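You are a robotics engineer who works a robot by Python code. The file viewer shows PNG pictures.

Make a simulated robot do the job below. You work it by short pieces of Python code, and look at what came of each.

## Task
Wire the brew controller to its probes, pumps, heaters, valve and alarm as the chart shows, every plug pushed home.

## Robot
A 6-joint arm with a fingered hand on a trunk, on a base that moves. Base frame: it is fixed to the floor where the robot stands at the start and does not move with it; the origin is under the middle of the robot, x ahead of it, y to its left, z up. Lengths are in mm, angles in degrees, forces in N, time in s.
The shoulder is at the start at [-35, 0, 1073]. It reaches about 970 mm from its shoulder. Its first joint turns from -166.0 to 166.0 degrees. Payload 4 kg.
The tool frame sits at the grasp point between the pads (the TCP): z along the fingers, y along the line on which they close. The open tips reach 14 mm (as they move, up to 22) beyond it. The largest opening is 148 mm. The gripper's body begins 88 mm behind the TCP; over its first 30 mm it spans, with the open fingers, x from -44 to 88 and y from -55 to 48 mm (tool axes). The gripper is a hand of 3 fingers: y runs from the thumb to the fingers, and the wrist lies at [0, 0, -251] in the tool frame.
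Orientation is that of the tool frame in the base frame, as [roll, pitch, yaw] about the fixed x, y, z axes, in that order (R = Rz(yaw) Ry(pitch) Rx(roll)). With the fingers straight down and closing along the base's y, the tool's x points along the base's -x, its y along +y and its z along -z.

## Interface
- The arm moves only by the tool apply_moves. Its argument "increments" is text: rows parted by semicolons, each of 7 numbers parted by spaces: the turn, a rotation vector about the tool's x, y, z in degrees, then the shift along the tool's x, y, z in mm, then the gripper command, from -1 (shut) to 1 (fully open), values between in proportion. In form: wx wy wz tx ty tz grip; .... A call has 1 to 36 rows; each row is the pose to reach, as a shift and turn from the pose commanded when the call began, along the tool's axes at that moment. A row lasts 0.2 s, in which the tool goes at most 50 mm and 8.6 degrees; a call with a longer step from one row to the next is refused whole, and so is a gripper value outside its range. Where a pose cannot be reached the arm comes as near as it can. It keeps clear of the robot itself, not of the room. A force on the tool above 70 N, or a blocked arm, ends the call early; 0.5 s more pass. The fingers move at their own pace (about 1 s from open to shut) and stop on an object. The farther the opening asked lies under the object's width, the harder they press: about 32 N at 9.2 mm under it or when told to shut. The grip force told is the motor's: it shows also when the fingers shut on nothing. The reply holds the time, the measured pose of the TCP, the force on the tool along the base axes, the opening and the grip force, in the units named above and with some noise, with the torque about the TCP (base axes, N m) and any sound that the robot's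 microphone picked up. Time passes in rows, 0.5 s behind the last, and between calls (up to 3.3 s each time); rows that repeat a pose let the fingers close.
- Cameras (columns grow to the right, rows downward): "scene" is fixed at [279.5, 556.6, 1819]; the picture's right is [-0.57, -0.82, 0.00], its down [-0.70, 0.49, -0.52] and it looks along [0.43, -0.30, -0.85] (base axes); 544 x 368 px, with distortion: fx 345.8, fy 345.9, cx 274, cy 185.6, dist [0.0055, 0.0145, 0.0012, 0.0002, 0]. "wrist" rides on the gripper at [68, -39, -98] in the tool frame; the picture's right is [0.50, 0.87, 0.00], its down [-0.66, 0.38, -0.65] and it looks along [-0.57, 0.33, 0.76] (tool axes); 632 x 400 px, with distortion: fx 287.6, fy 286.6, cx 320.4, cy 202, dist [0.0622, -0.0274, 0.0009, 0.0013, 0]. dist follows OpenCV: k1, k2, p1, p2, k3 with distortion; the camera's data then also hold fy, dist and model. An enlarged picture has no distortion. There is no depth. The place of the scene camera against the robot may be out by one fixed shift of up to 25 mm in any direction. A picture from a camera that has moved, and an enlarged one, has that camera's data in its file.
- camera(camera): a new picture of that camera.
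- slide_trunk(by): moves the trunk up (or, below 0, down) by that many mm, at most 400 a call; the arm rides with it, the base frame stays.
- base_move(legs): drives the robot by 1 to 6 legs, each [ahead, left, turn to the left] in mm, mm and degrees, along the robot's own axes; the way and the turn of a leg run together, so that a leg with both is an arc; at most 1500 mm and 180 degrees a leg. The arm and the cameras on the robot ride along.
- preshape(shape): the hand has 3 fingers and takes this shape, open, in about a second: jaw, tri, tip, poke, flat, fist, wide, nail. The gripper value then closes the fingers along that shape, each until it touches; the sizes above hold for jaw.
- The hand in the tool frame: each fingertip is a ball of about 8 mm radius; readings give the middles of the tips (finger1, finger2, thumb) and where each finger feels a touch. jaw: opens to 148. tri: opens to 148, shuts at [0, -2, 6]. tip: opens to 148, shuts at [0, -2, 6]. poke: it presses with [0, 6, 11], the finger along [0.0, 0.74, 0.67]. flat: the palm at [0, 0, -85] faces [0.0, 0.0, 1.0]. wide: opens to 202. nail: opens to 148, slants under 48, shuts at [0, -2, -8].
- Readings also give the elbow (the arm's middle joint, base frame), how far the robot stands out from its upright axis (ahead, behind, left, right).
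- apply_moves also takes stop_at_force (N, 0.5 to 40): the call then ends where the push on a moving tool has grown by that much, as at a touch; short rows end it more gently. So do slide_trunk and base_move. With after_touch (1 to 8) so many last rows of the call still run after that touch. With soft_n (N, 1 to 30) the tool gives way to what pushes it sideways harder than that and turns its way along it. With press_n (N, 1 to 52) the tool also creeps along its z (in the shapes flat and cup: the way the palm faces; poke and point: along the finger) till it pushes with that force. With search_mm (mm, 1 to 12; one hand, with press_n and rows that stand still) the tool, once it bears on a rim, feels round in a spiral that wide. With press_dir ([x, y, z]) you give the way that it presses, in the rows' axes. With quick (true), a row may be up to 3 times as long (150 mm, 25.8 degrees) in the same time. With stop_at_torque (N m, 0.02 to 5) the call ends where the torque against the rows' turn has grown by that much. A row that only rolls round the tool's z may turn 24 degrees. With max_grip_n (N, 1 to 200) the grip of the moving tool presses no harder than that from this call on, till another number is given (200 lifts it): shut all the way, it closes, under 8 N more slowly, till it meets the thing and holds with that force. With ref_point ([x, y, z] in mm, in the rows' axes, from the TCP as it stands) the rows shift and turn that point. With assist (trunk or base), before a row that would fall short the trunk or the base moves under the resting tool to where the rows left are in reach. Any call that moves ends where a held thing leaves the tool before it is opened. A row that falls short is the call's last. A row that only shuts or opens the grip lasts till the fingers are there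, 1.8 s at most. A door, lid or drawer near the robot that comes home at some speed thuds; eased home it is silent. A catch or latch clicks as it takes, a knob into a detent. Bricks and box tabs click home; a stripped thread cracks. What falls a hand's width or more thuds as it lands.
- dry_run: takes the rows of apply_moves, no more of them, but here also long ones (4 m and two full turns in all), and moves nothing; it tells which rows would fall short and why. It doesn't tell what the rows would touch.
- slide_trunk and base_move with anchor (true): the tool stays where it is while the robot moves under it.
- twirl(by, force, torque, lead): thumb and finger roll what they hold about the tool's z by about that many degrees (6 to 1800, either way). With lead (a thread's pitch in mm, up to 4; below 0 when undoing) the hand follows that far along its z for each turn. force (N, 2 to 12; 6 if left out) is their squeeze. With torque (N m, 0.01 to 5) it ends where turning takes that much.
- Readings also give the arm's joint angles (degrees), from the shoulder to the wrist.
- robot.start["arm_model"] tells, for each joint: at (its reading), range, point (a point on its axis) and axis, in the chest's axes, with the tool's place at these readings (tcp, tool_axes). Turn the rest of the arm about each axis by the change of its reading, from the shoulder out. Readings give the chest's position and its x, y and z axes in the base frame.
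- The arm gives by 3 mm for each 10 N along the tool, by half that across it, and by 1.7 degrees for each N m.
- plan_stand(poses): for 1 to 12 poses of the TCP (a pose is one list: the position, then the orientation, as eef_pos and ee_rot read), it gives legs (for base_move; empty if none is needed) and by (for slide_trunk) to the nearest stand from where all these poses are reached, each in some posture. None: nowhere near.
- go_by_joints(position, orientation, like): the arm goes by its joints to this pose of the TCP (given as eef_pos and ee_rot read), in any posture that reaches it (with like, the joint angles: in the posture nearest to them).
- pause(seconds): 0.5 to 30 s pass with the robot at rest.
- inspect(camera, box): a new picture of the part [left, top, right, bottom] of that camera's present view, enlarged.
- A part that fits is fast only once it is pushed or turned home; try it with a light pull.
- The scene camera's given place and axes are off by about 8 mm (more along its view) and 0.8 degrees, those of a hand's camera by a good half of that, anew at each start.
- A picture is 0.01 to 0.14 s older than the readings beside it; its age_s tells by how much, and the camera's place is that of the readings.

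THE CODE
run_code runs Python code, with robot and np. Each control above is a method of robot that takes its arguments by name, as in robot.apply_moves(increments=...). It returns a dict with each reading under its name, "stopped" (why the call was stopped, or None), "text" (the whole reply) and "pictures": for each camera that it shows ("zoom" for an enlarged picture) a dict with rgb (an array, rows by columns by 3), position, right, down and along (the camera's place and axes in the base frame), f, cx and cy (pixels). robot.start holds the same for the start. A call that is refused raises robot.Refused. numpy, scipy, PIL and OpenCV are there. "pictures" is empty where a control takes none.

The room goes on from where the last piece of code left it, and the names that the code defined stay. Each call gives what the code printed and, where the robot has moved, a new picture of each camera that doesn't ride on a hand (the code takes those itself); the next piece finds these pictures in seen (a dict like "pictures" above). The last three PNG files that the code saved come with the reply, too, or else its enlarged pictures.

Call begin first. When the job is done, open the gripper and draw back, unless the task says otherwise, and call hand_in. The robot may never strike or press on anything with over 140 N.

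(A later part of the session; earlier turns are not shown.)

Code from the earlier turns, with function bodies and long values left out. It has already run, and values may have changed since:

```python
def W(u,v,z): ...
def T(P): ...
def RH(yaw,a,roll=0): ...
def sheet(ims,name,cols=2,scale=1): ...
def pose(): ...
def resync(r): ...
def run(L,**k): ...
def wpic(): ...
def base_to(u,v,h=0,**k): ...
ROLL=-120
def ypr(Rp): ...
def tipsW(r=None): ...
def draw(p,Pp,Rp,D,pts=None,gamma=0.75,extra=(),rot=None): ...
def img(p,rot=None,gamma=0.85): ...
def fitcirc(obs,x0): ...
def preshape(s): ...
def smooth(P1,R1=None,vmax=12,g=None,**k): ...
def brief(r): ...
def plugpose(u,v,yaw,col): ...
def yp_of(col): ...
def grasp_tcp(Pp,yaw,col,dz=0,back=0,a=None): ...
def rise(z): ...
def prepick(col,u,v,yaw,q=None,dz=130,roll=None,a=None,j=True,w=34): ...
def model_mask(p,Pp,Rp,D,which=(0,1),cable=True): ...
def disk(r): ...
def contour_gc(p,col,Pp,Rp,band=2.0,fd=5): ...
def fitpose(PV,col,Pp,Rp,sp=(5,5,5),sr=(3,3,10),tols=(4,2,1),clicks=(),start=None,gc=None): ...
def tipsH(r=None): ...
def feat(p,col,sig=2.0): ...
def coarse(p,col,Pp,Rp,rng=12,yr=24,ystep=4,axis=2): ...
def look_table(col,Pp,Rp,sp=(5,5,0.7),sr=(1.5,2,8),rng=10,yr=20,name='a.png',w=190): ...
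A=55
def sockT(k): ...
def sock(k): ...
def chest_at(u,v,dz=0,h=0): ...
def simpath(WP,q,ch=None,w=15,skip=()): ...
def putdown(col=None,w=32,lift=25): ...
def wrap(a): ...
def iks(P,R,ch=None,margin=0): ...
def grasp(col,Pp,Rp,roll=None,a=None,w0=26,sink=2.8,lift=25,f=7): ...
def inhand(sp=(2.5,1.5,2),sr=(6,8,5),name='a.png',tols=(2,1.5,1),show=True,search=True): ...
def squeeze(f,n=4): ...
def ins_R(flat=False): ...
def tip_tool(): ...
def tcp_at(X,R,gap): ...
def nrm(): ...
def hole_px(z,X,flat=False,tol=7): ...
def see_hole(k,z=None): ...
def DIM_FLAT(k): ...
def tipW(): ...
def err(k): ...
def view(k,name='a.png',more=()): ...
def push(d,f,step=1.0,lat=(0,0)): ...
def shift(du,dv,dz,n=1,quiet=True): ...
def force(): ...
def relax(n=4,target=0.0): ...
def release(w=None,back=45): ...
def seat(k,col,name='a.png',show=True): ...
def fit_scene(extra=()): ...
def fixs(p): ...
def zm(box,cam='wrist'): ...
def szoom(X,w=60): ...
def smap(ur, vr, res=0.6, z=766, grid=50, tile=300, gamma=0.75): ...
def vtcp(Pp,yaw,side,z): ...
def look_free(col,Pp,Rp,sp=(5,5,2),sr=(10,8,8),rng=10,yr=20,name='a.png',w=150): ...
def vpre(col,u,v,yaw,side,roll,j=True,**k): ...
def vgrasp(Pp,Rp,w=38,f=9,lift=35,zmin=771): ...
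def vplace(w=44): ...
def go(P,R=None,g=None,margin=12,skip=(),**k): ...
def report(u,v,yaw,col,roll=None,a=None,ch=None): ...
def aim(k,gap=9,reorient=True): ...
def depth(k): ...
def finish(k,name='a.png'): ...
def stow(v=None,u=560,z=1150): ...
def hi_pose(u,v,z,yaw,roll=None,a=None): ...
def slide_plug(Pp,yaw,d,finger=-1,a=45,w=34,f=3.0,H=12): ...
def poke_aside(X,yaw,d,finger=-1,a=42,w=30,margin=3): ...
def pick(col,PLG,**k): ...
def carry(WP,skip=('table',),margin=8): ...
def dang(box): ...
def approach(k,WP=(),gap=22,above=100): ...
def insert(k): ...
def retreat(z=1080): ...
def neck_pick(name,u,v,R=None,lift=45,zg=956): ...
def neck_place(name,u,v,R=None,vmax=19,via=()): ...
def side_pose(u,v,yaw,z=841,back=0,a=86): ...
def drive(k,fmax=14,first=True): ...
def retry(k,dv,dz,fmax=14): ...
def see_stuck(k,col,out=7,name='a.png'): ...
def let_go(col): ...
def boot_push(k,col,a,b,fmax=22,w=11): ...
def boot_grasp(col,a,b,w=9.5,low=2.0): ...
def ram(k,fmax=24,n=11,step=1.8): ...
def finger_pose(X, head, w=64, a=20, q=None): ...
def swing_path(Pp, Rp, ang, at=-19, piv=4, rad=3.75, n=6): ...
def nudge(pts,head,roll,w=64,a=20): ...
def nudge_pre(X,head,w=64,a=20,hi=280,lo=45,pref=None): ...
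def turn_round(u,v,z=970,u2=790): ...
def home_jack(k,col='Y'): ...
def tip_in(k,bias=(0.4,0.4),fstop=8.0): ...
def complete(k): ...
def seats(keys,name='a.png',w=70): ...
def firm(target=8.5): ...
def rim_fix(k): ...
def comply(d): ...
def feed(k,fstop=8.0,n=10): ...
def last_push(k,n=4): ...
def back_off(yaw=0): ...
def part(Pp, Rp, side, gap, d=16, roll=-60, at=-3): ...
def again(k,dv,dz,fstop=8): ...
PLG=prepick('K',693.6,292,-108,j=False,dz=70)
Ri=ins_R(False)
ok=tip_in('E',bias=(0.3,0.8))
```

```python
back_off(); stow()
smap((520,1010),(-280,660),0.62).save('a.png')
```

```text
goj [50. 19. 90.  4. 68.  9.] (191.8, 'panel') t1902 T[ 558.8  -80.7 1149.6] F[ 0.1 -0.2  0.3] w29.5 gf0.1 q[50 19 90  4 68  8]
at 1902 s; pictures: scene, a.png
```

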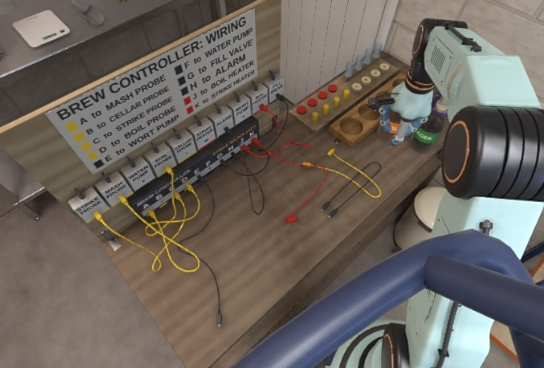

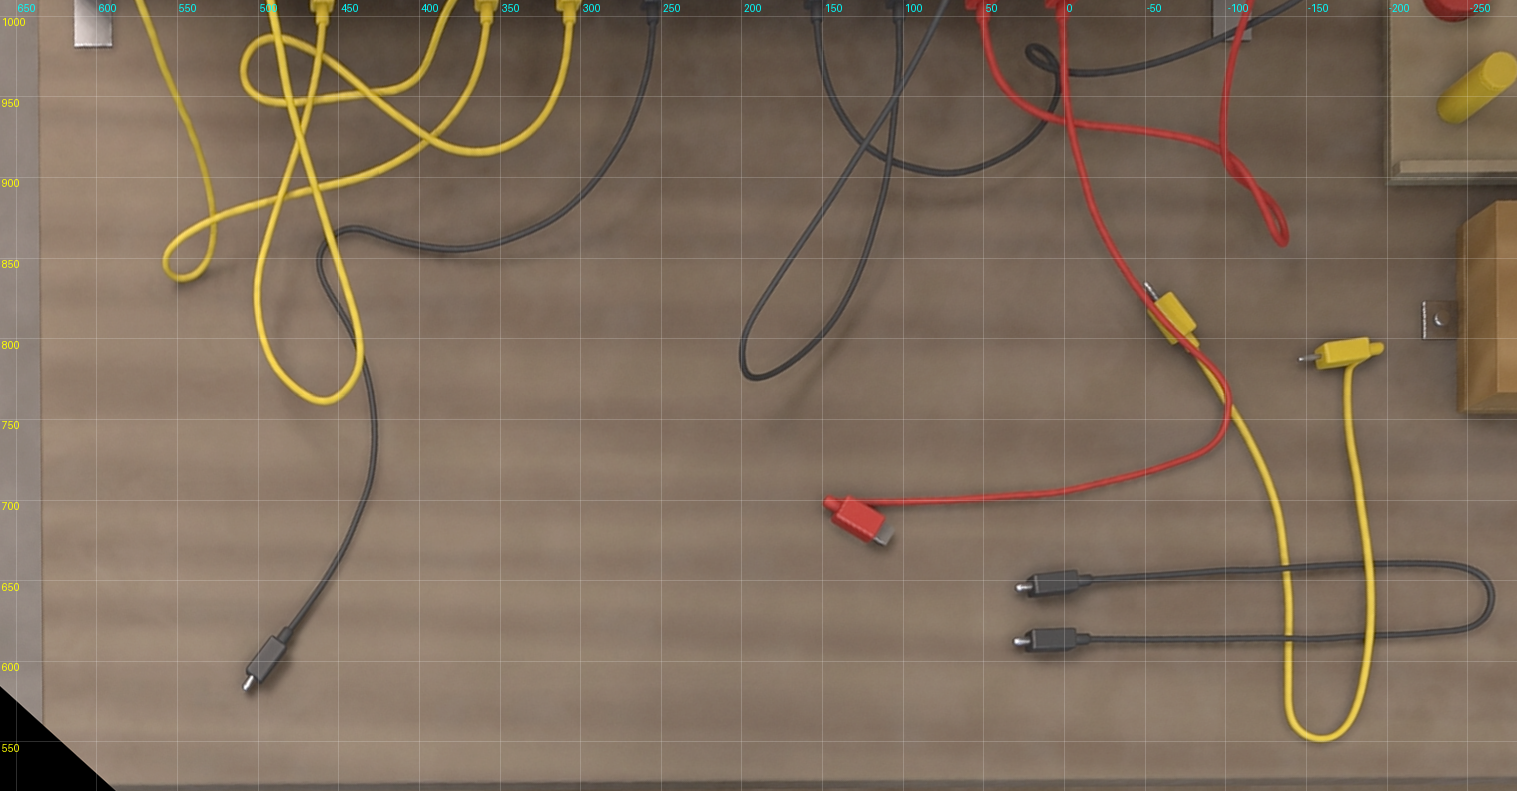

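```python
report(601,495,143,'K'); print('--'); report(601,495,143,'K',ch=chest_at(230,220))
```

```text
150 [ -6.  52.  88.  34.  83. -96.] {}
150 [  -6.   52.   88. -146.  -83.   84.] {}
0 [  -7.   70.   80.   36.   74. -102.] {}
0 [  -7.   70.   80. -144.  -74.   78.] {}
--
150 [-14.  54.  85.  39.  81. -91.] {}
150 [ -14.   54.   85. -141.  -81.   89.] {}
0 [-15.  72.  76.  41.  74. -97.] {}
0 [ -15.   72.   76. -139.  -74.   83.] {}
at 1902 s; pictures: none, as the robot has not moved
```

```python
hi_pose(610,450,1020,115)
PLG=prepick('K',601,495,143,j=False,dz=80)
```

```text
goj [   4.   33.  110. -132.  -75.   89.] (97.4, 'panel') t1906 T[ 609.8  449.2 1020.2] F[ 0.7 -0.1 -0.3] w29.4 gf0.2 q[   4   33  110 -132  -75   89]
t1910 T[613.8 485.3 797.9] F[ 0.2 -0.3 -0.4] w33.9 gf0.0 q[  -6   68   80 -145  -76   79]
plug [599.08 495.58 766.63] [143.1  -0.4   0.8] {'n': 160, 'med': 0.07, 'dx': array([-0.5,  0.5,  0.9,  0.8, -0.4,  0.1]), 'sd': array([0.3, 0.3, 0.5, 1.1, 1.1, 0.6])} 0.52
at 1910 s; pictures: scene, a.png
```

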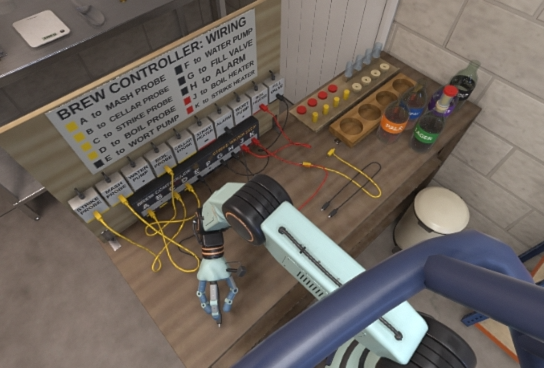

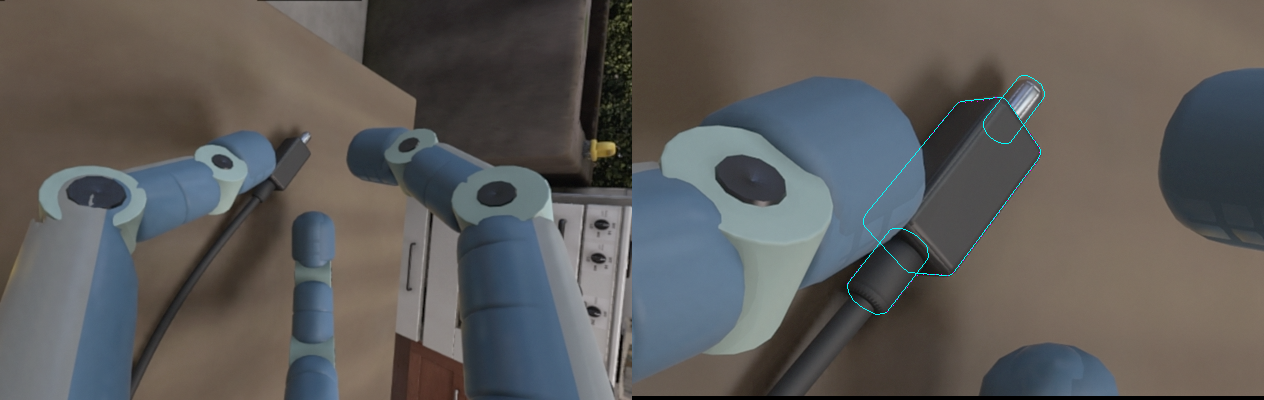

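```python
pick('K',PLG)
carry([(W(600,400,870),RH(130,A,ROLL)),(W(650,260,960),RH(85,A,ROLL))])
base_to(230,170,anchor=True)
carry([(W(740,140,1040),RH(30,A,ROLL))])
base_to(230,90,anchor=True)
carry([(W(840,70,1030),RH(3,A,ROLL))])
im=inhand(show=False); Ri=ins_R(False); print(iks(tcp_at(sock('WORT'),Ri,-10),Ri))
sheet([im,img(szoom(W(850,200,850),200),False)],'c.png')
approach('WORT',above=15)
```

```text
t1913 T[603.3 491.8 780. ] F[1.  0.3 1. ] w26.7 gf0.0 q[  -7   70   80 -144  -74   78] | touch: [-, -, [-4.6, -22.0, 15.6]] | stopped in row 7: force
touch 0.9 above expected
t1915 T[604.2 492.6 779. ] F[ 0.2 -0.8  1.5] w17.0 gf3.3 q[  -7   70   80 -144  -74   78] | touch: [-, [-9.8, 2.3, 3.9], [-3.3, -10.3, 6.8]]
t1916 T[603.7 491.1 801.8] F[ 0.1  0.4 -0.6] w16.0 gf2.3 q[  -7   67   83 -144  -74   78] | touch: [-, [-9.1, 2.3, 5.1], [-3.4, -9.0, 4.8]]
[[ 10.38   1.06   8.9 ]
 [  0.76 -13.22  -7.98]
 [ -0.43  12.62  -9.16]]
in hand: centre [  6.75   0.87 -10.64] ypr [ 2.6 -0.8 -2.1] {'n': 115, 'med': 0.05, 'dx': array([ 0.8,  0.8, -1.3, -2.9, -0.3,  2.6]), 'sd': array([0.4, 0.5, 0.7, 2.6, 2.4, 1.5])}
10 4.2 | 12 4.9 | 14 6.2 | 15.5 6.7 | 17 7.5 | 18.5 8.5 | t1922 T[603.8 491.  801.8] F[ 0.2  0.1 -0.3] w15.0 gf8.5 q[  -7   67   83 -144  -74   78] | touch: [-, [-9.4, 2.2, 4.7], [-3.1, -9.8, 4.7]]
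in hand: centre [ 6.46  0.86 -9.57] ypr [ 0.6 -1.9 -3.5] {'n': 102, 'med': 0.04, 'dx': array([-0.3, -0. ,  1.1, -1.5, -1. , -2.1]), 'sd': array([0.4, 0.5, 1. , 3. , 2.4, 1.4])}
{'q': [[6, 55, 97, -143, -73, 76], [30, 41, 109, -126, -71, 84]], 'worst': (162.5, 'panel'), 'm5': 71, 'dq': 4, 'err': 0.0}
t1926 T[650.4 261.7 959.7] F[-0.8 -0.1  0. ] w14.7 gf7.7 q[  30   41  109 -126  -71   84] | touch: [-, [-8.6, 1.5, 4.3], [-2.6, -9.3, 5.0]]
base [232.1 167.1   0.3] None t1930 T[650.8 260.5 961.6] F[ 1.   0.6 -0.1] w14.7 gf7.9 q[  15   37  119 -112  -62   82] | touch: [-, [-8.9, 1.7, 4.8], [-2.9, -8.9, 5.1]]
{'q': [[21, 20, 131, -69, -45, 88]], 'worst': (234.2, 'panel'), 'm5': 45, 'dq': 5, 'err': 0.0}
t1933 T[ 738.7  139.3 1038.3] F[ 1.7  0.4 -0.5] w14.7 gf8.5 q[ 21  21 132 -69 -45  88] | touch: [-, [-9.0, 1.7, 5.1], [-2.9, -8.7, 5.2]]
base [228.1  92.4  -0.2] None t1935 T[ 737.5  141.3 1038.9] F[ 1.4  0.3 -0.7] w14.7 gf8.8 q[  9  19 135 -54 -41  82] | touch: [-, [-8.7, 1.8, 4.1], [-2.9, -8.2, 4.8]]
{'q': [[4, 26, 122, -14, -28, 68]], 'worst': (132.1, 'panel'), 'm5': 28, 'dq': 10, 'err': 0.0}
t1938 T[ 838.1   68.8 1028.5] F[-0.   0.5 -0.4] w13.7 gf12.8 q[  4  26 122 -14 -28  68] | touch: [[-3.1, 0.7, 6.7], [-8.6, 2.9, 3.7], [-3.1, -9.2, 5.1]]
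in hand: centre [  6.53   0.66 -10.53] ypr [ 0.2 -0.9 -2.7] {'n': 79, 'med': 0.04, 'dx': array([ 0. , -0.1, -1. ,  0.8,  1. , -0.3]), 'sd': array([0.6, 0.5, 1.1, 3.1, 3.2, 1.8])}
[array([  2.73,  45.21,  91.67,  -9.99, -16.04,  67.9 ])]
{'q': [[3, 39, 102, -9, -20, 66], [3, 42, 99, -8, -20, 66]], 'worst': (28.3, 'panel'), 'm5': 20, 'dq': 5, 'err': 0.0}
t1940 T[943.8  64.3 977.4] F[-0.2  0.4  0.2] w12.7 gf13.1 q[  3  42  99  -8 -20  66] | touch: [[-2.1, 3.3, 8.8], [-9.4, 1.7, 5.1], [-2.9, -9.8, 4.3]]
in hand: centre [  6.96   0.78 -10.11] ypr [-0.8  0.3 -1.5] {'n': 78, 'med': 0.04, 'dx': array([ 0.4,  0.1,  0.4,  1.2,  1.3, -1. ]), 'sd': array([0.6, 0.5, 1.1, 2.9, 2.4, 1.5])}
hole WORT [ 0.   -0.79 -0.95] area 22.0
at 1941 s; pictures: scene, a.png, c.png, b.png
```

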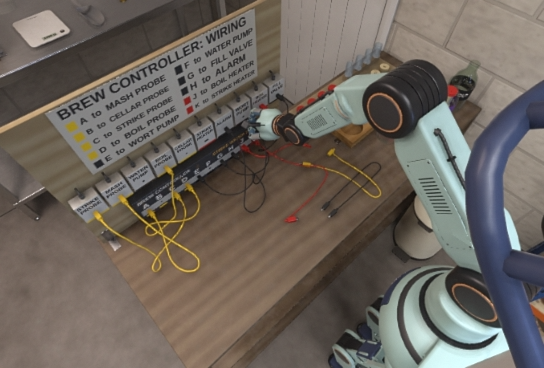

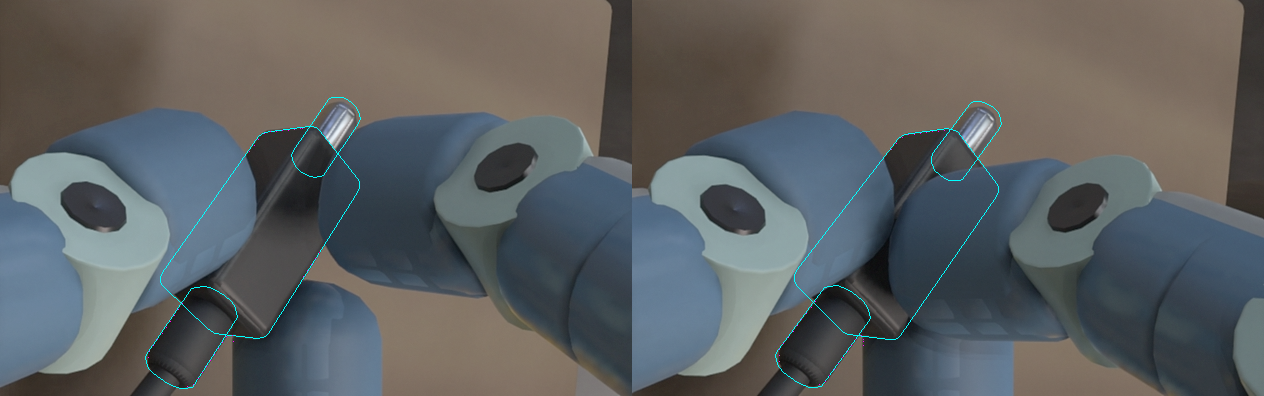

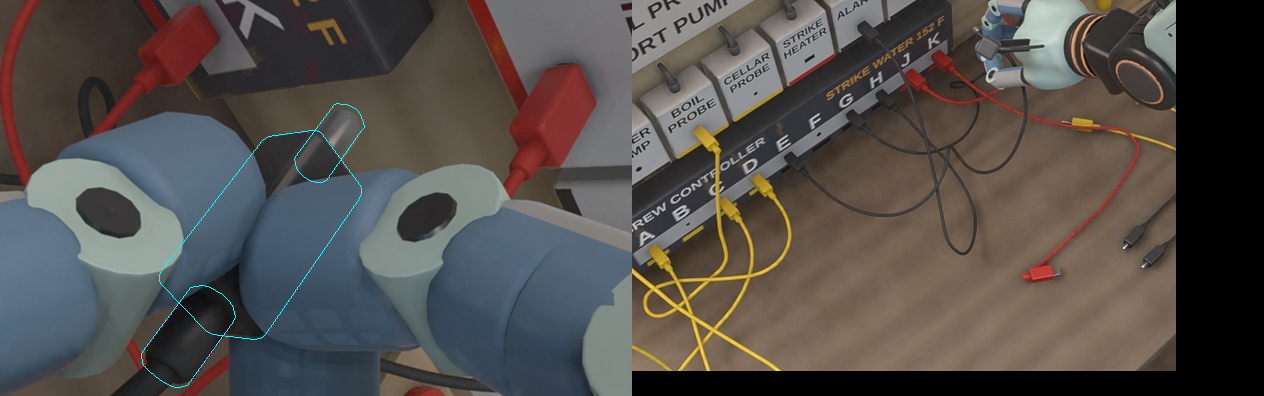

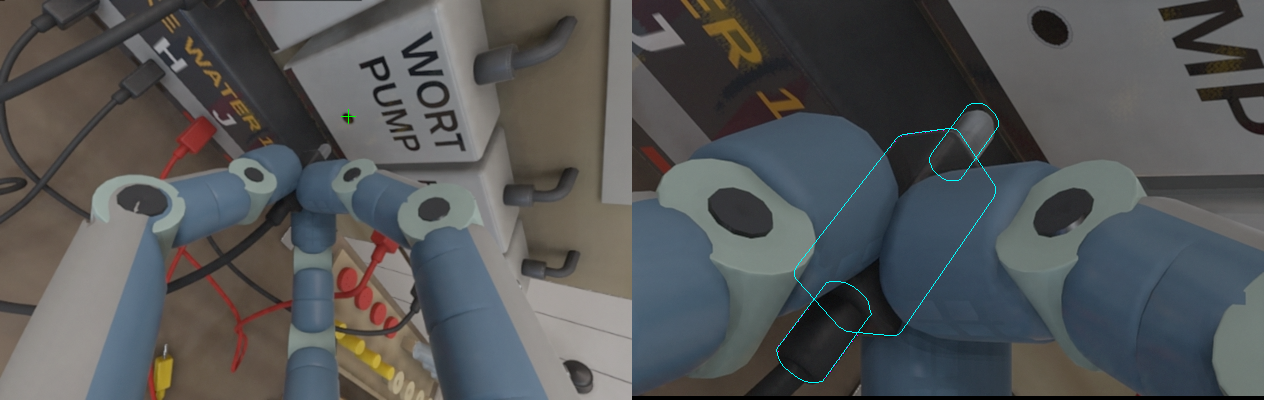

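```python
P,R=pose(); r=run([(P,R,-1)]*3,max_grip_n=14.5); print(brief(r))
ok=tip_in('WORT',bias=(0.3,0.8))
if ok: print(complete('WORT'))
```

```text
t1942 T[943.3  64.2 977.5] F[-0.2  0.1 -0.2] w14.9 gf6.2 q[  3  42  99  -8 -20  65] | touch: [-, [-9.1, 2.4, 5.2], [-2.6, -8.3, 5.1]]
in hand: centre [ 7.14  0.74 -9.91] ypr [-1.3 -1.1 -1.3] {'n': 80, 'med': 0.05, 'dx': array([ 0.2, -0. ,  0.2,  0.2, -1.4, -0.5]), 'sd': array([0.4, 0.3, 0.5, 2.1, 1.3, 0.7])}
hole WORT [ 0.   -0.75  0.26] area 21.1
aim err [8.79 0.44 0.51]
t1946 T[965.3  62.  974.2] F[-1.1  0.4  0.2] w14.1 gf7.8 q[  3  45  94 -12 -20  69] | touch: [-, [-8.3, 2.0, 4.0], [-2.3, -8.8, 5.1]] | stopped in row 10: force
touch d0.6
['d1.8 F2.4/0.1/-0.2', 'd2.1 F2.8/0.5/0.4', 'd3.0 F4.5/-0.0/1.4', 'd4.7 F6.6/0.9/1.9', 'd3.7 F6.3/0.1/1.7', 'd4.4 F8.8/0.3/1.4']
['d6.3 F10.5/0.7/1.4', 'd11.1 F8.1/0.2/1.5 SNAP', 'd10.7 F9.1/-0.2/0.8', 'd11.2 F13.0/-0.6/1.5']
pull [2.4 0.3 0.7] depth 8.7
t1963 T[ 940.3   64.5 1007.1] F[-0.   0.5 -0.3] w29.1 gf0.0 q[  3  38 101 -12 -20  68]
seat gap -0.3 [0.8 0.9 1.7] {'n': 222, 'med': 0.11, 'dx': array([0.3, 1. , 0.3, 1.7, 0.9, 0.5]), 'sd': array([0.4, 0.3, 0.5, 1.4, 1. , 0.5])}
True
at 1964 s; pictures: scene, a.png, c.png
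```

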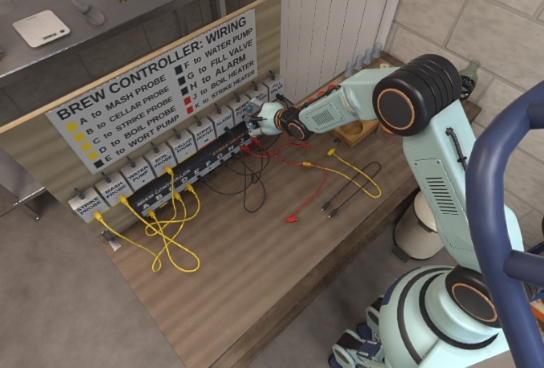

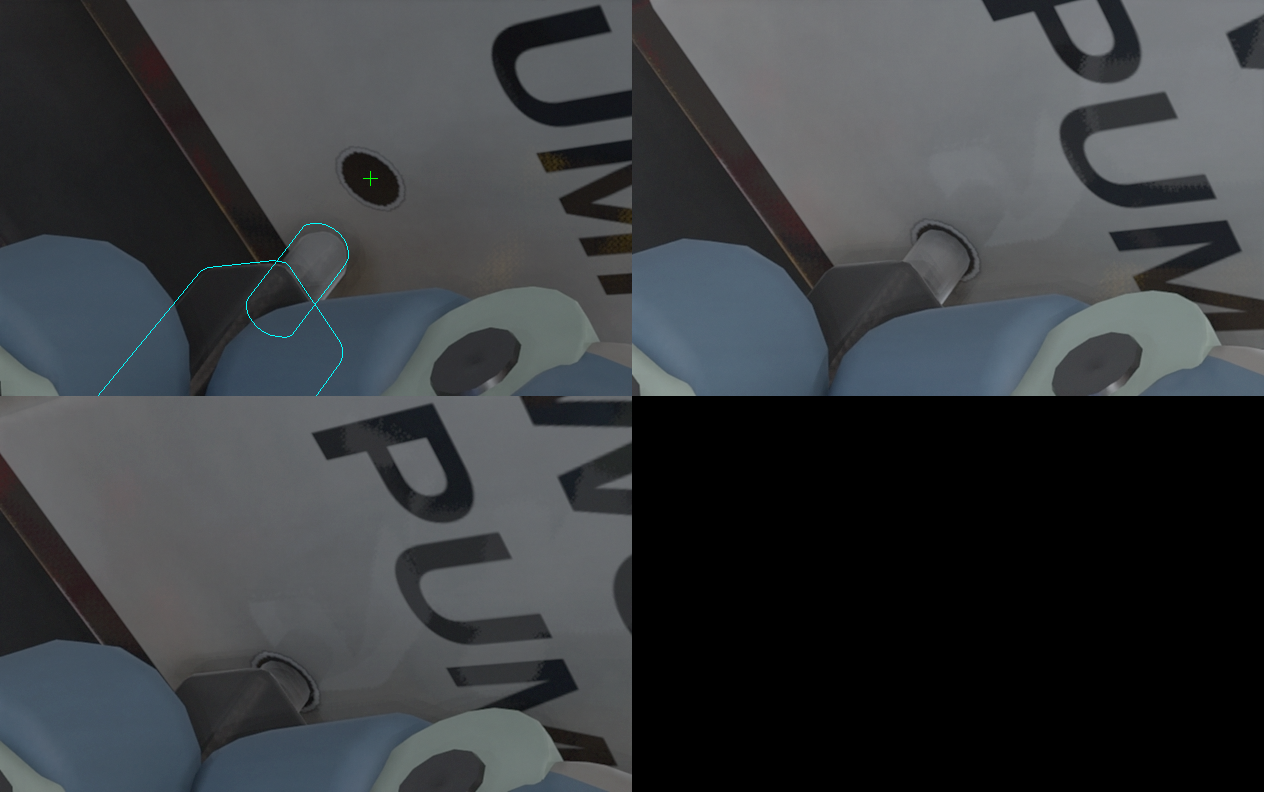

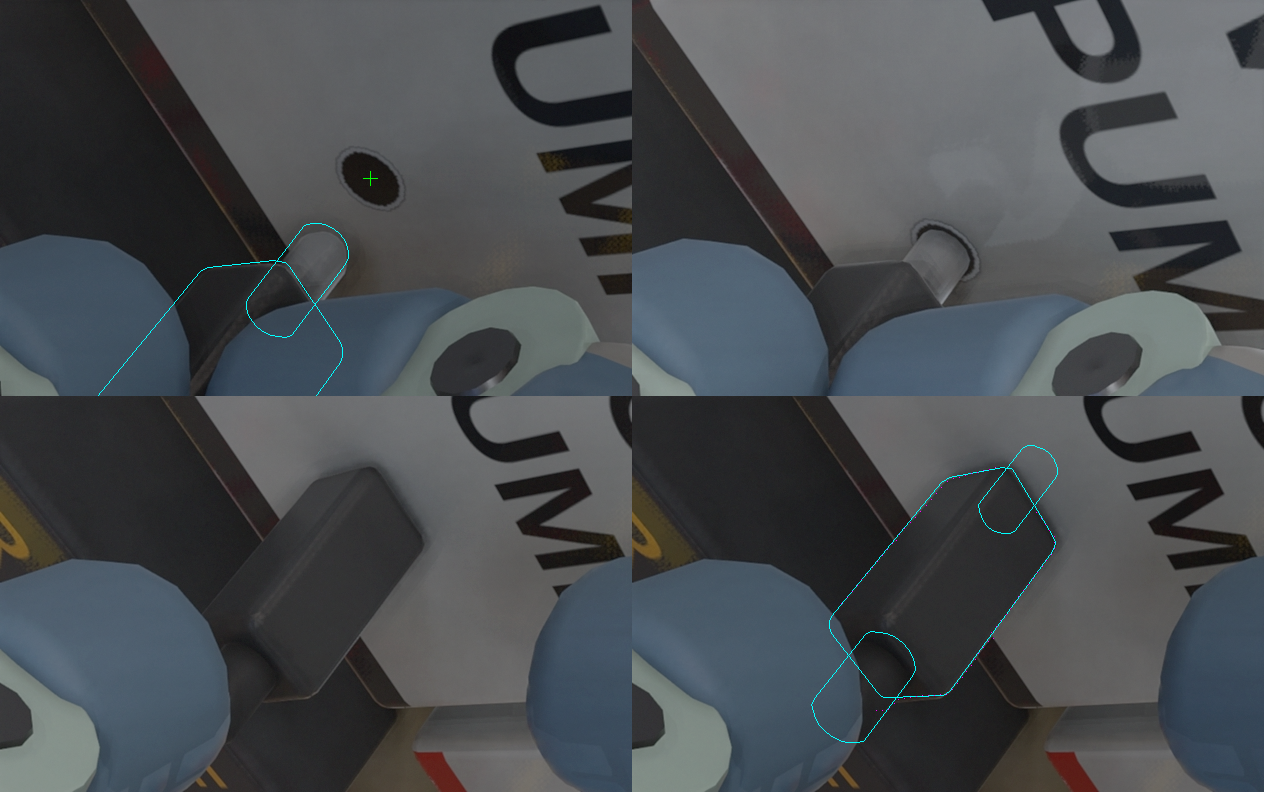

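```python
back_off(); stow(v=-330)
smap((520,1010),(-330,450),0.55).save('a.png'); img(szoom(W(880,170,850),130),False).save('b.png')
report(648,6,93,'K'); report(613,7,91,'K')
```

```text
goj [52. 24. 82.  4. 71.  6.] (115.9, 'lager') t1969 T[ 559.  -330.2 1150.8] F[ 0.3  0.3 -0.2] w29.5 gf0.1 q[52 24 82  4 71  6]
150 [ 34.  51.  94.  44.  79. -96.] {}
150 [  34.   51.   94. -136.  -79.   84.] {}
0 [  32.   69.   85.   47.   71. -103.] {}
0 [  32.   69.   85. -133.  -71.   77.] {}
150 [  37.   48.  102.   44.   75. -100.] {}
150 [  37.   48.  102. -136.  -75.   80.] {}
0 [  35.   67.   93.   48.   67. -108.] {}
0 [  35.   67.   93. -132.  -67.   72.] {}
at 1969 s; pictures: scene, a.png, b.png
```

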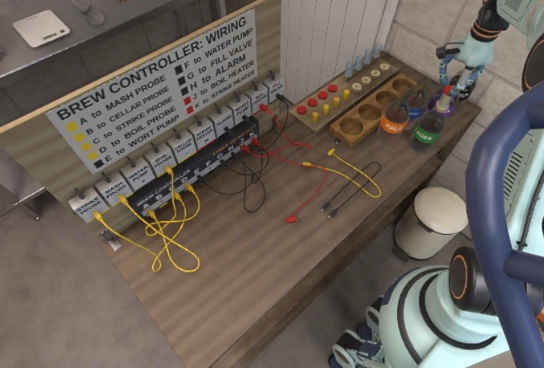

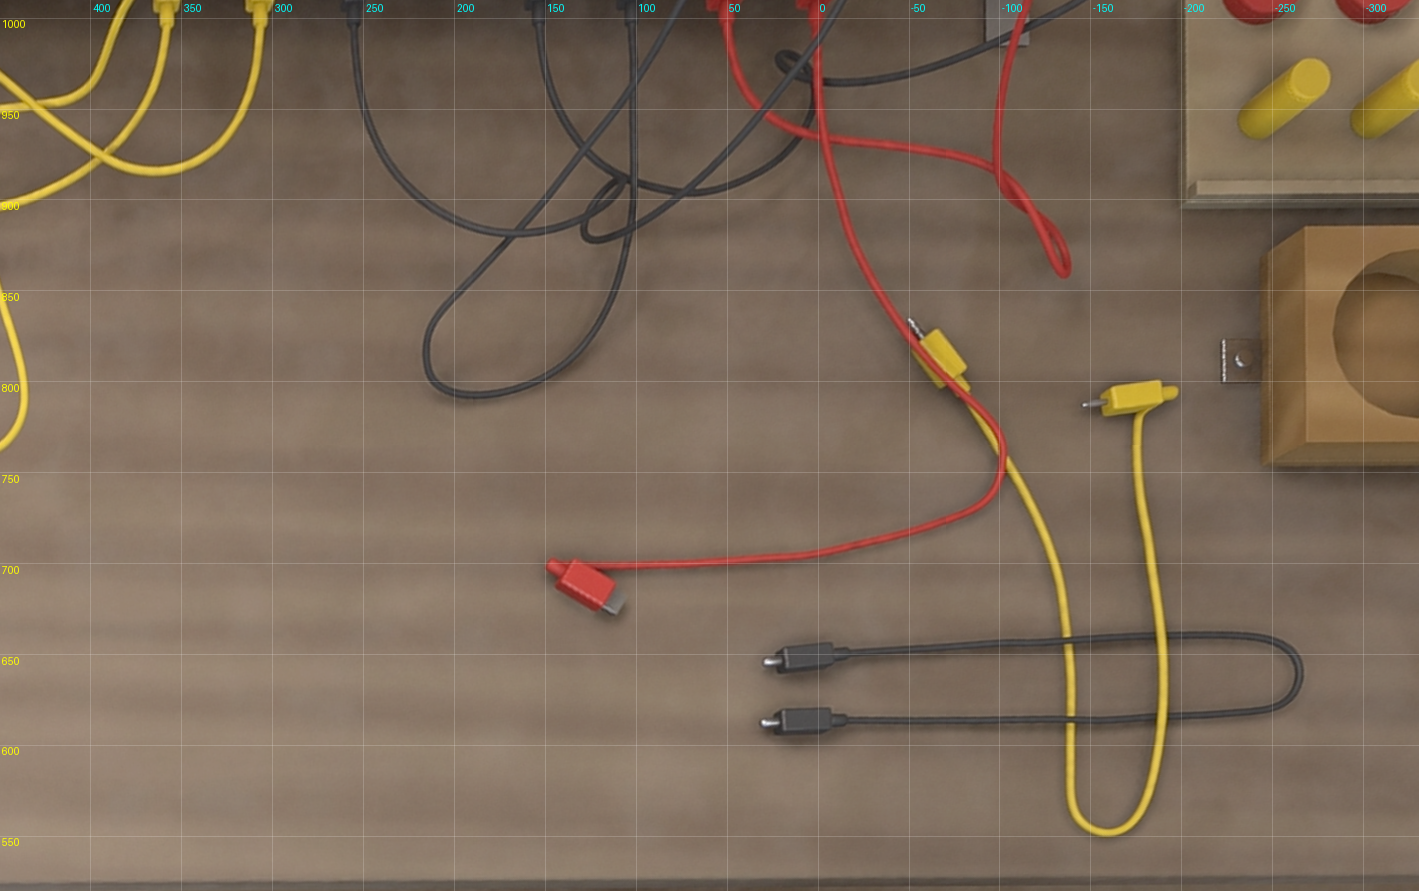

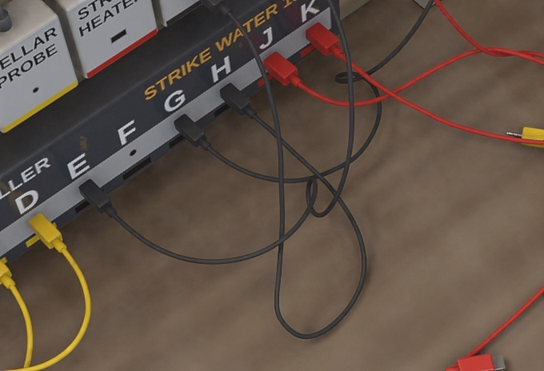

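```python
base_to(230,40)
hi_pose(620,60,1020,75)
PLG=prepick('K',613,7,91,j=False,dz=90)
PB=look_table('K',*plugpose(648,6,93,'K'),name='b.png')
```

```text
base [229.   36.5  -0.2] None t1970 T[ 564.1 -382.6 1149.5] F[ 0.4 -0.1  0.1] w29.5 gf0.1 q[52 24 82  4 71  6]
goj [  27.   26.  127. -114.  -64.   85.] (41.2, 'lager') t1974 T[ 619.4   61.2 1019.5] F[-0.5 -0.1 -0.2] w29.5 gf0.1 q[  27   26  127 -114  -64   85]
t1977 T[611.8  -5.9 801.5] F[-0.7  0.1 -0.6] w33.5 gf0.0 q[  31   63  101 -127  -64   70]
plug [612.54   8.2  766.3 ] [91.5  0.3  0.3] {'n': 158, 'med': 0.06, 'dx': array([-0.5,  0.4,  0.6,  0.3,  0.3,  0.5]), 'sd': array([0.3, 0.3, 0.5, 1.2, 1.1, 0.6])} 0.46
plug [647.61   6.94 765.99] [96.5 -0.4 -0. ] {'n': 111, 'med': 0.06, 'dx': array([-0.1,  0. ,  0.3,  0. , -0.4,  1.5]), 'sd': array([0.3, 0.5, 0.6, 1.4, 1.4, 1.2])} 0.38
at 1978 s; pictures: scene, a.png, b.png
```

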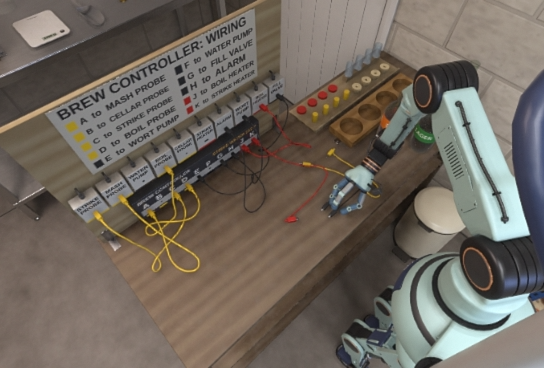

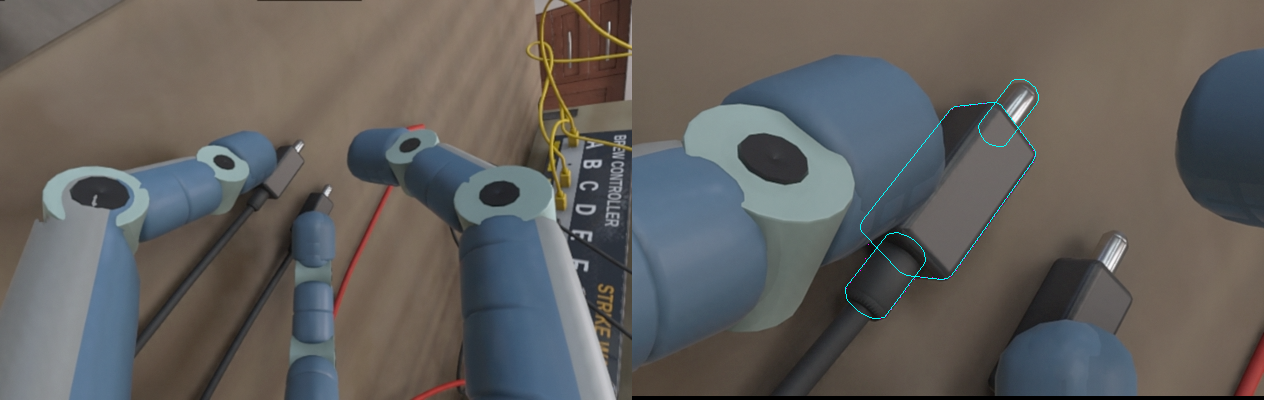

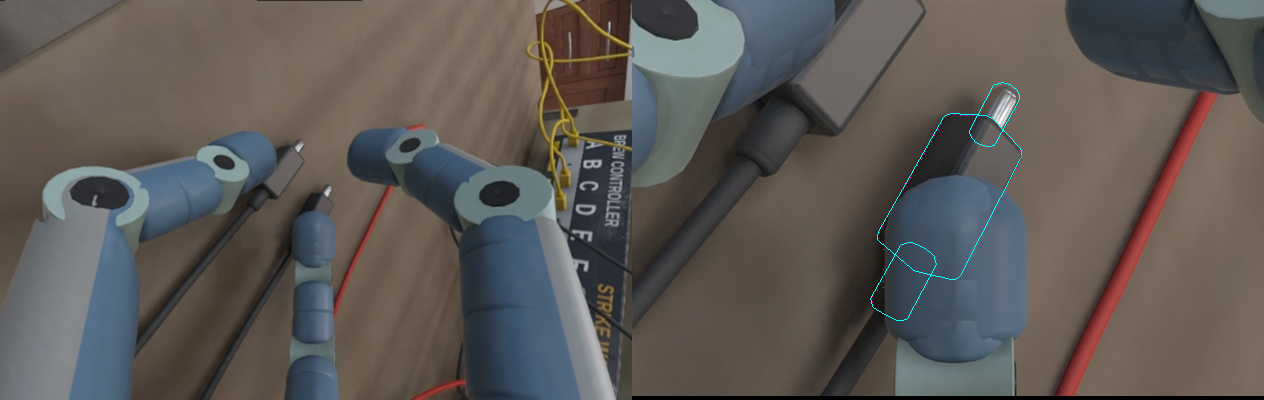

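```python
Pp,Rp=part(*PLG,-1,35.3,d=15)
u,v,_=T(Pp); PLG=prepick('K',u,v,float(ypr(Rp)[0])+4,j=False,dz=60)
```

```text
t1986 T[628.   40.2 787.8] F[ 1.  -0.7  1.5] w62.9 gf0.0 q[  11   48  117 -124  -25  144] | touch: [-, [-33.7, 19.1, 15.2], -] | stopped in row 13: force
touch dz -0.3
t1994 T[599.9  -6.1 799.5] F[ 0.8  0.  -0.5] w34.5 gf0.1 q[  31   63  100 -131  -65   70]
plug [598.24   6.76 766.62] [93.7 -0.8  0.6] {'n': 159, 'med': 0.07, 'dx': array([-1. ,  0.5,  0.9,  0.6, -0.8,  0.2]), 'sd': array([0.3, 0.3, 0.5, 1.2, 1.1, 0.6])} 0.4
at 1995 s; pictures: scene, a.png
```

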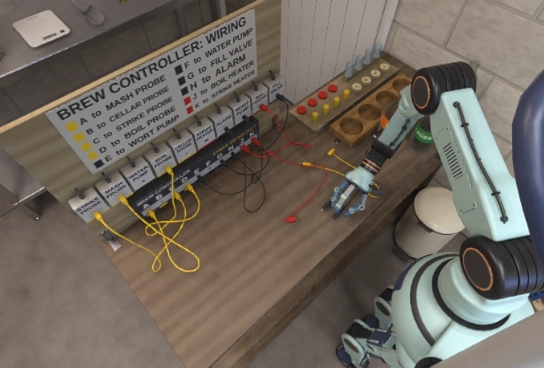

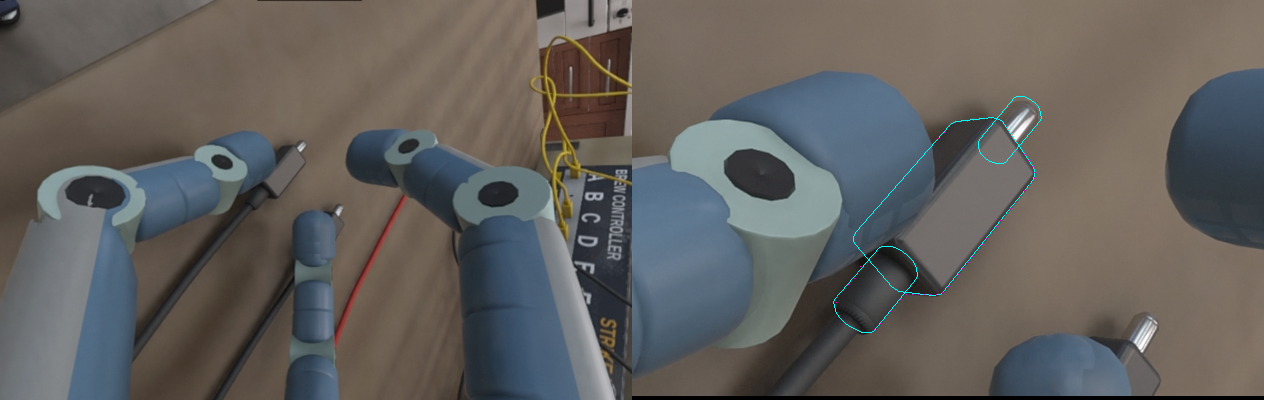

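```python
pick('K',PLG)
R=RH(90,A,ROLL)
carry([(W(605,170,812),R)])
smap((500,900),(-330,450),0.8).save('b.png')
base_to(230,200)
smap((500,900),(-330,600),0.8).save('c.png')
```

```text
t1998 T[598.    0.8 781. ] F[ 0.2 -0.6  1.1] w25.1 gf0.0 q[  30   65  101 -128  -63   68] | touch: [-, -, [-4.4, -21.8, 15.6]] | stopped in row 6: force
touch 1.9 above expected
t2000 T[598.8   0.6 778.1] F[-0.4 -0.4  1.9] w17.6 gf6.0 q[  30   65  101 -128  -62   68] | touch: [-, [-8.4, 3.4, 3.8], [-3.5, -12.4, 8.0]]
t2001 T[599.    1.7 802.8] F[-0.6  0.4 -0.1] w17.8 gf3.6 q[  30   62  103 -128  -63   69] | touch: [-, [-9.3, 2.0, 4.8], [-2.3, -9.4, 5.3]]
[[  9.85   0.1    7.97]
 [  0.53 -12.79  -8.13]
 [ -0.67  12.9   -8.63]]
in hand: centre [  6.07   0.79 -10.23] ypr [ 1.1 -1.2 -1.6] {'n': 116, 'med': 0.06, 'dx': array([ 0.1,  0.8, -0.2, -2.2, -0.4,  1.1]), 'sd': array([0.4, 0.5, 0.7, 2.6, 2.3, 1.4])}
10 4.7 | 12 4.7 | 14 6.6 | 15.5 6.9 | 17 7.5 | 18.5 8.6 | t2007 T[599.1   1.6 802.7] F[ 0.3  0.5 -0.1] w13.6 gf8.6 q[  30   62  103 -128  -63   69] | touch: [-, [-7.8, 1.6, 4.2], [-2.0, -9.0, 5.6]]
in hand: centre [ 6.76  0.79 -9.7 ] ypr [ 0.2 -0.5 -2.9] {'n': 99, 'med': 0.04, 'dx': array([ 0.7, -0. ,  0.5, -1.4,  0.8, -0.9]), 'sd': array([0.4, 0.5, 1. , 2.9, 2.1, 1.3])}
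{'q': [[10, 58, 116, -101, -56, 61]], 'worst': (129.4, 'pale'), 'm5': 56, 'dq': 5, 'err': 0.0}
t2009 T[604.1 169.2 813.2] F[-0.4 -0.1 -0.2] w14.2 gf9.0 q[  10   57  117 -101  -56   61] | touch: [-, [-8.3, 2.8, 5.1], [-3.4, -8.2, 5.4]]
base [232.3 204.1   0.2] None t2011 T[603.3 339.5 812.7] F[-0.  -0.1 -0.2] w14.2 gf8.4 q[  10   58  117 -101  -56   61] | touch: [-, [-8.5, 2.8, 5.3], [-3.4, -9.6, 4.2]]
at 2012 s; pictures: scene, a.png, b.png, c.png
```

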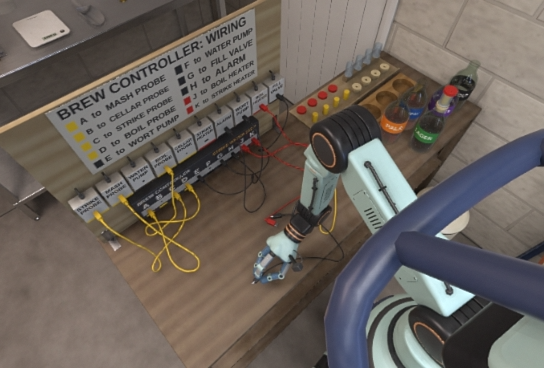

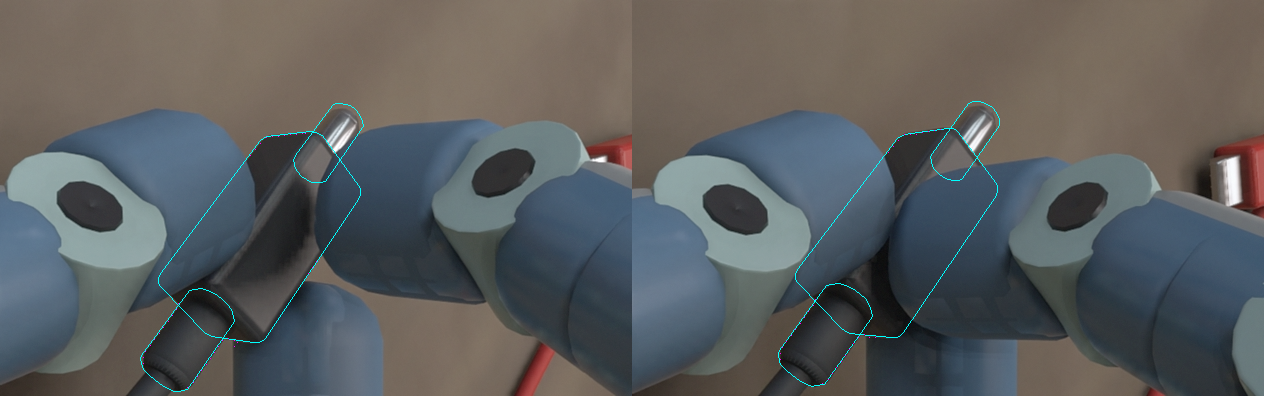

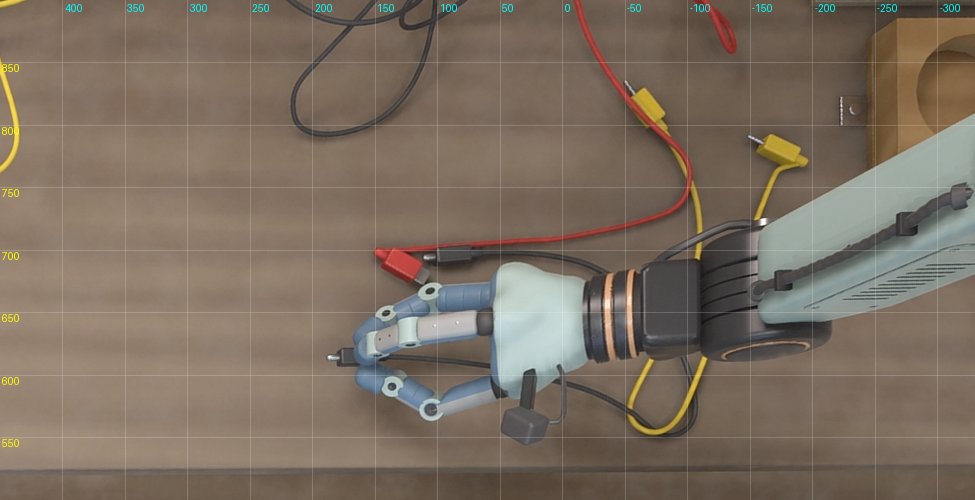

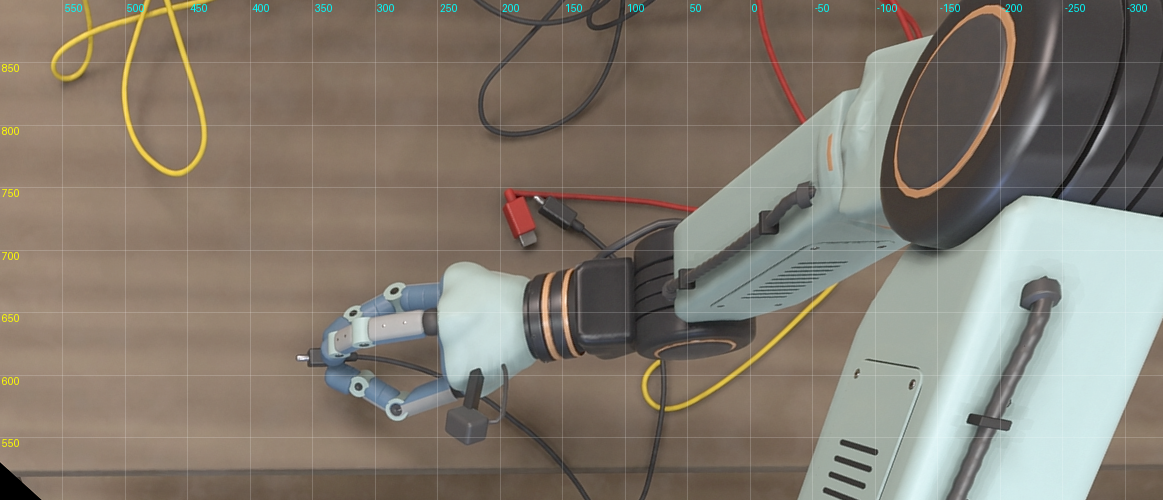

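```python
P,R=pose(); r=run([(P,R,-1)]*2,max_grip_n=15)
carry([(W(650,420,930),RH(75,A,ROLL)),(W(700,430,1080),RH(35,A,ROLL))])
smap((500,1000),(-330,600),0.7).save('a.png'); img(wpic(),False).save('b.png')
```

```text
{'q': [[-2, 38, 127, -79, -53, 71], [-19, 11, 137, -26, -28, 72]], 'worst': (279.5, 'panel'), 'm5': 28, 'dq': 11, 'err': 0.0}
t2018 T[ 699.9  430.8 1080.8] F[ 0.4 -0.5 -0.4] w14.6 gf6.8 q[-20  11 137 -24 -28  71] | touch: [-, [-8.5, 2.3, 5.1], [-3.1, -8.6, 4.7]]
at 2018 s; pictures: scene, a.png, b.png
```

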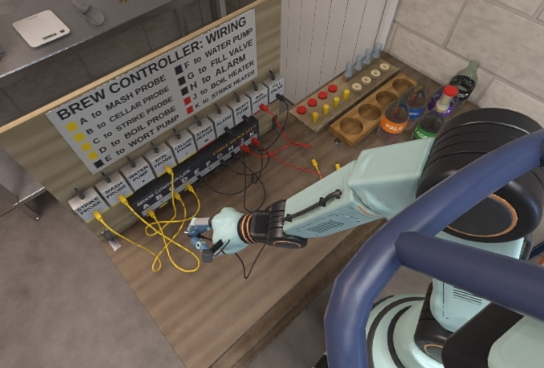

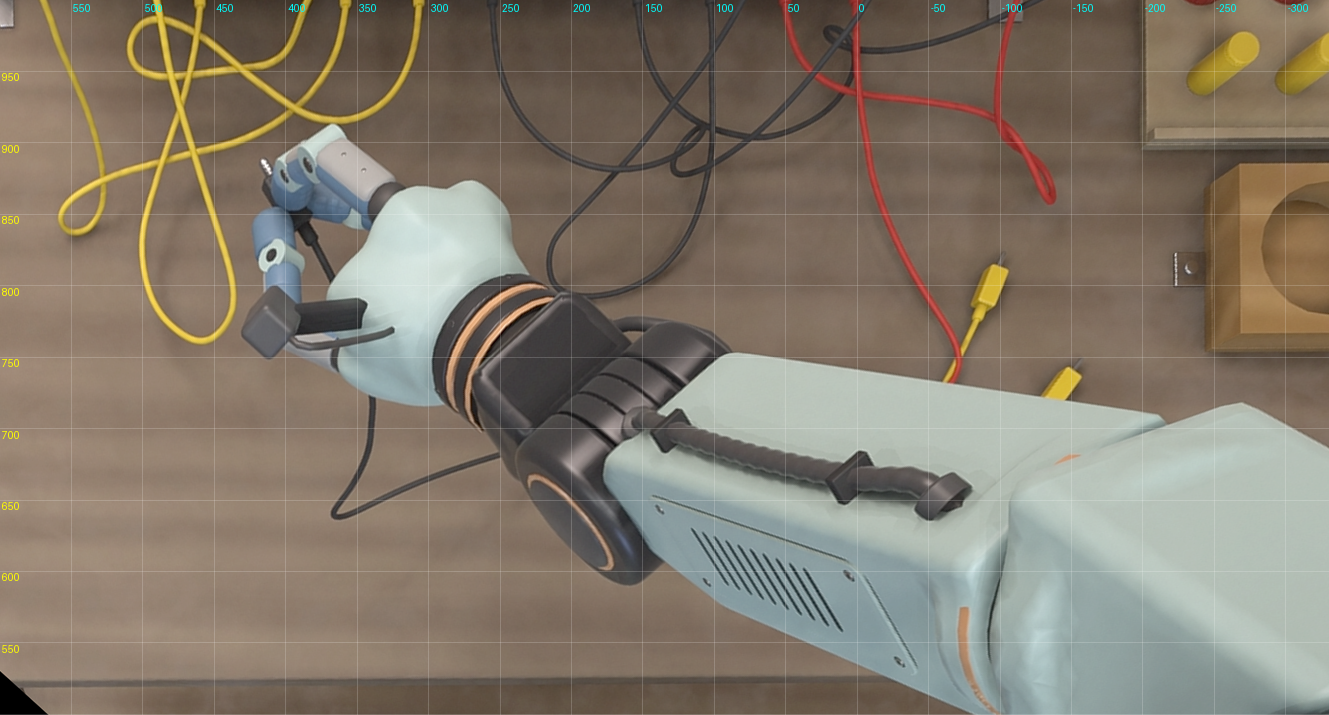

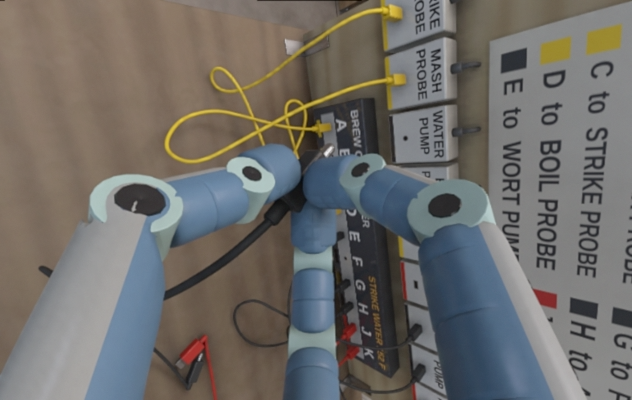

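```python
R=RH(60,A,ROLL)
carry([(W(670,330,1200),R),(W(690,230,1300),R),(W(700,220,1375),R)])
ims=[img(wpic(),False),img(szoom(W(700,200,800),160),False)]
smooth(W(670,290,1375),R,vmax=12)
base_to(230,330); resync(robot.pause(seconds=1.5))
ims+=[img(wpic(),False),img(szoom(W(680,300,800),200),False)]; sheet(ims,'a.png')
```

```text
{'q': [[9, -1, 126, -108, -54, 123], [24, -1, 107, -120, -74, 135], [25, 0, 94, -122, -81, 146]], 'worst': (287.0, 'panel'), 'm5': 28, 'dq': 19, 'err': 0.0}
t2023 T[ 700.5  219.8 1375.8] F[-0.6 -0.8 -0.1] w14.1 gf10.1 q[  25    0   94 -122  -81  146] | touch: [[-2.2, 4.2, 8.1], [-8.0, 2.2, 5.2], [-2.7, -9.2, 5.1]]
t2026 T[ 671.8  292.4 1376.2] F[-0.5 -1.  -0.6] w14.2 gf10.8 q[  16   -8  103 -123  -74  150] | touch: [[-1.7, 4.5, 7.4], [-7.9, 2.7, 4.9], [-1.3, -8.8, 4.5]]
base [228.1 328.9   0.2] None t2028 T[ 666.4  418.8 1376.2] F[-0.3  0.9  0.6] w13.5 gf10.8 q[  16   -8  103 -122  -74  150] | touch: [[-1.9, 6.1, 9.2], [-9.0, 2.9, 4.4], [-2.1, -8.6, 5.4]]
at 2030 s; pictures: scene, a.png
```

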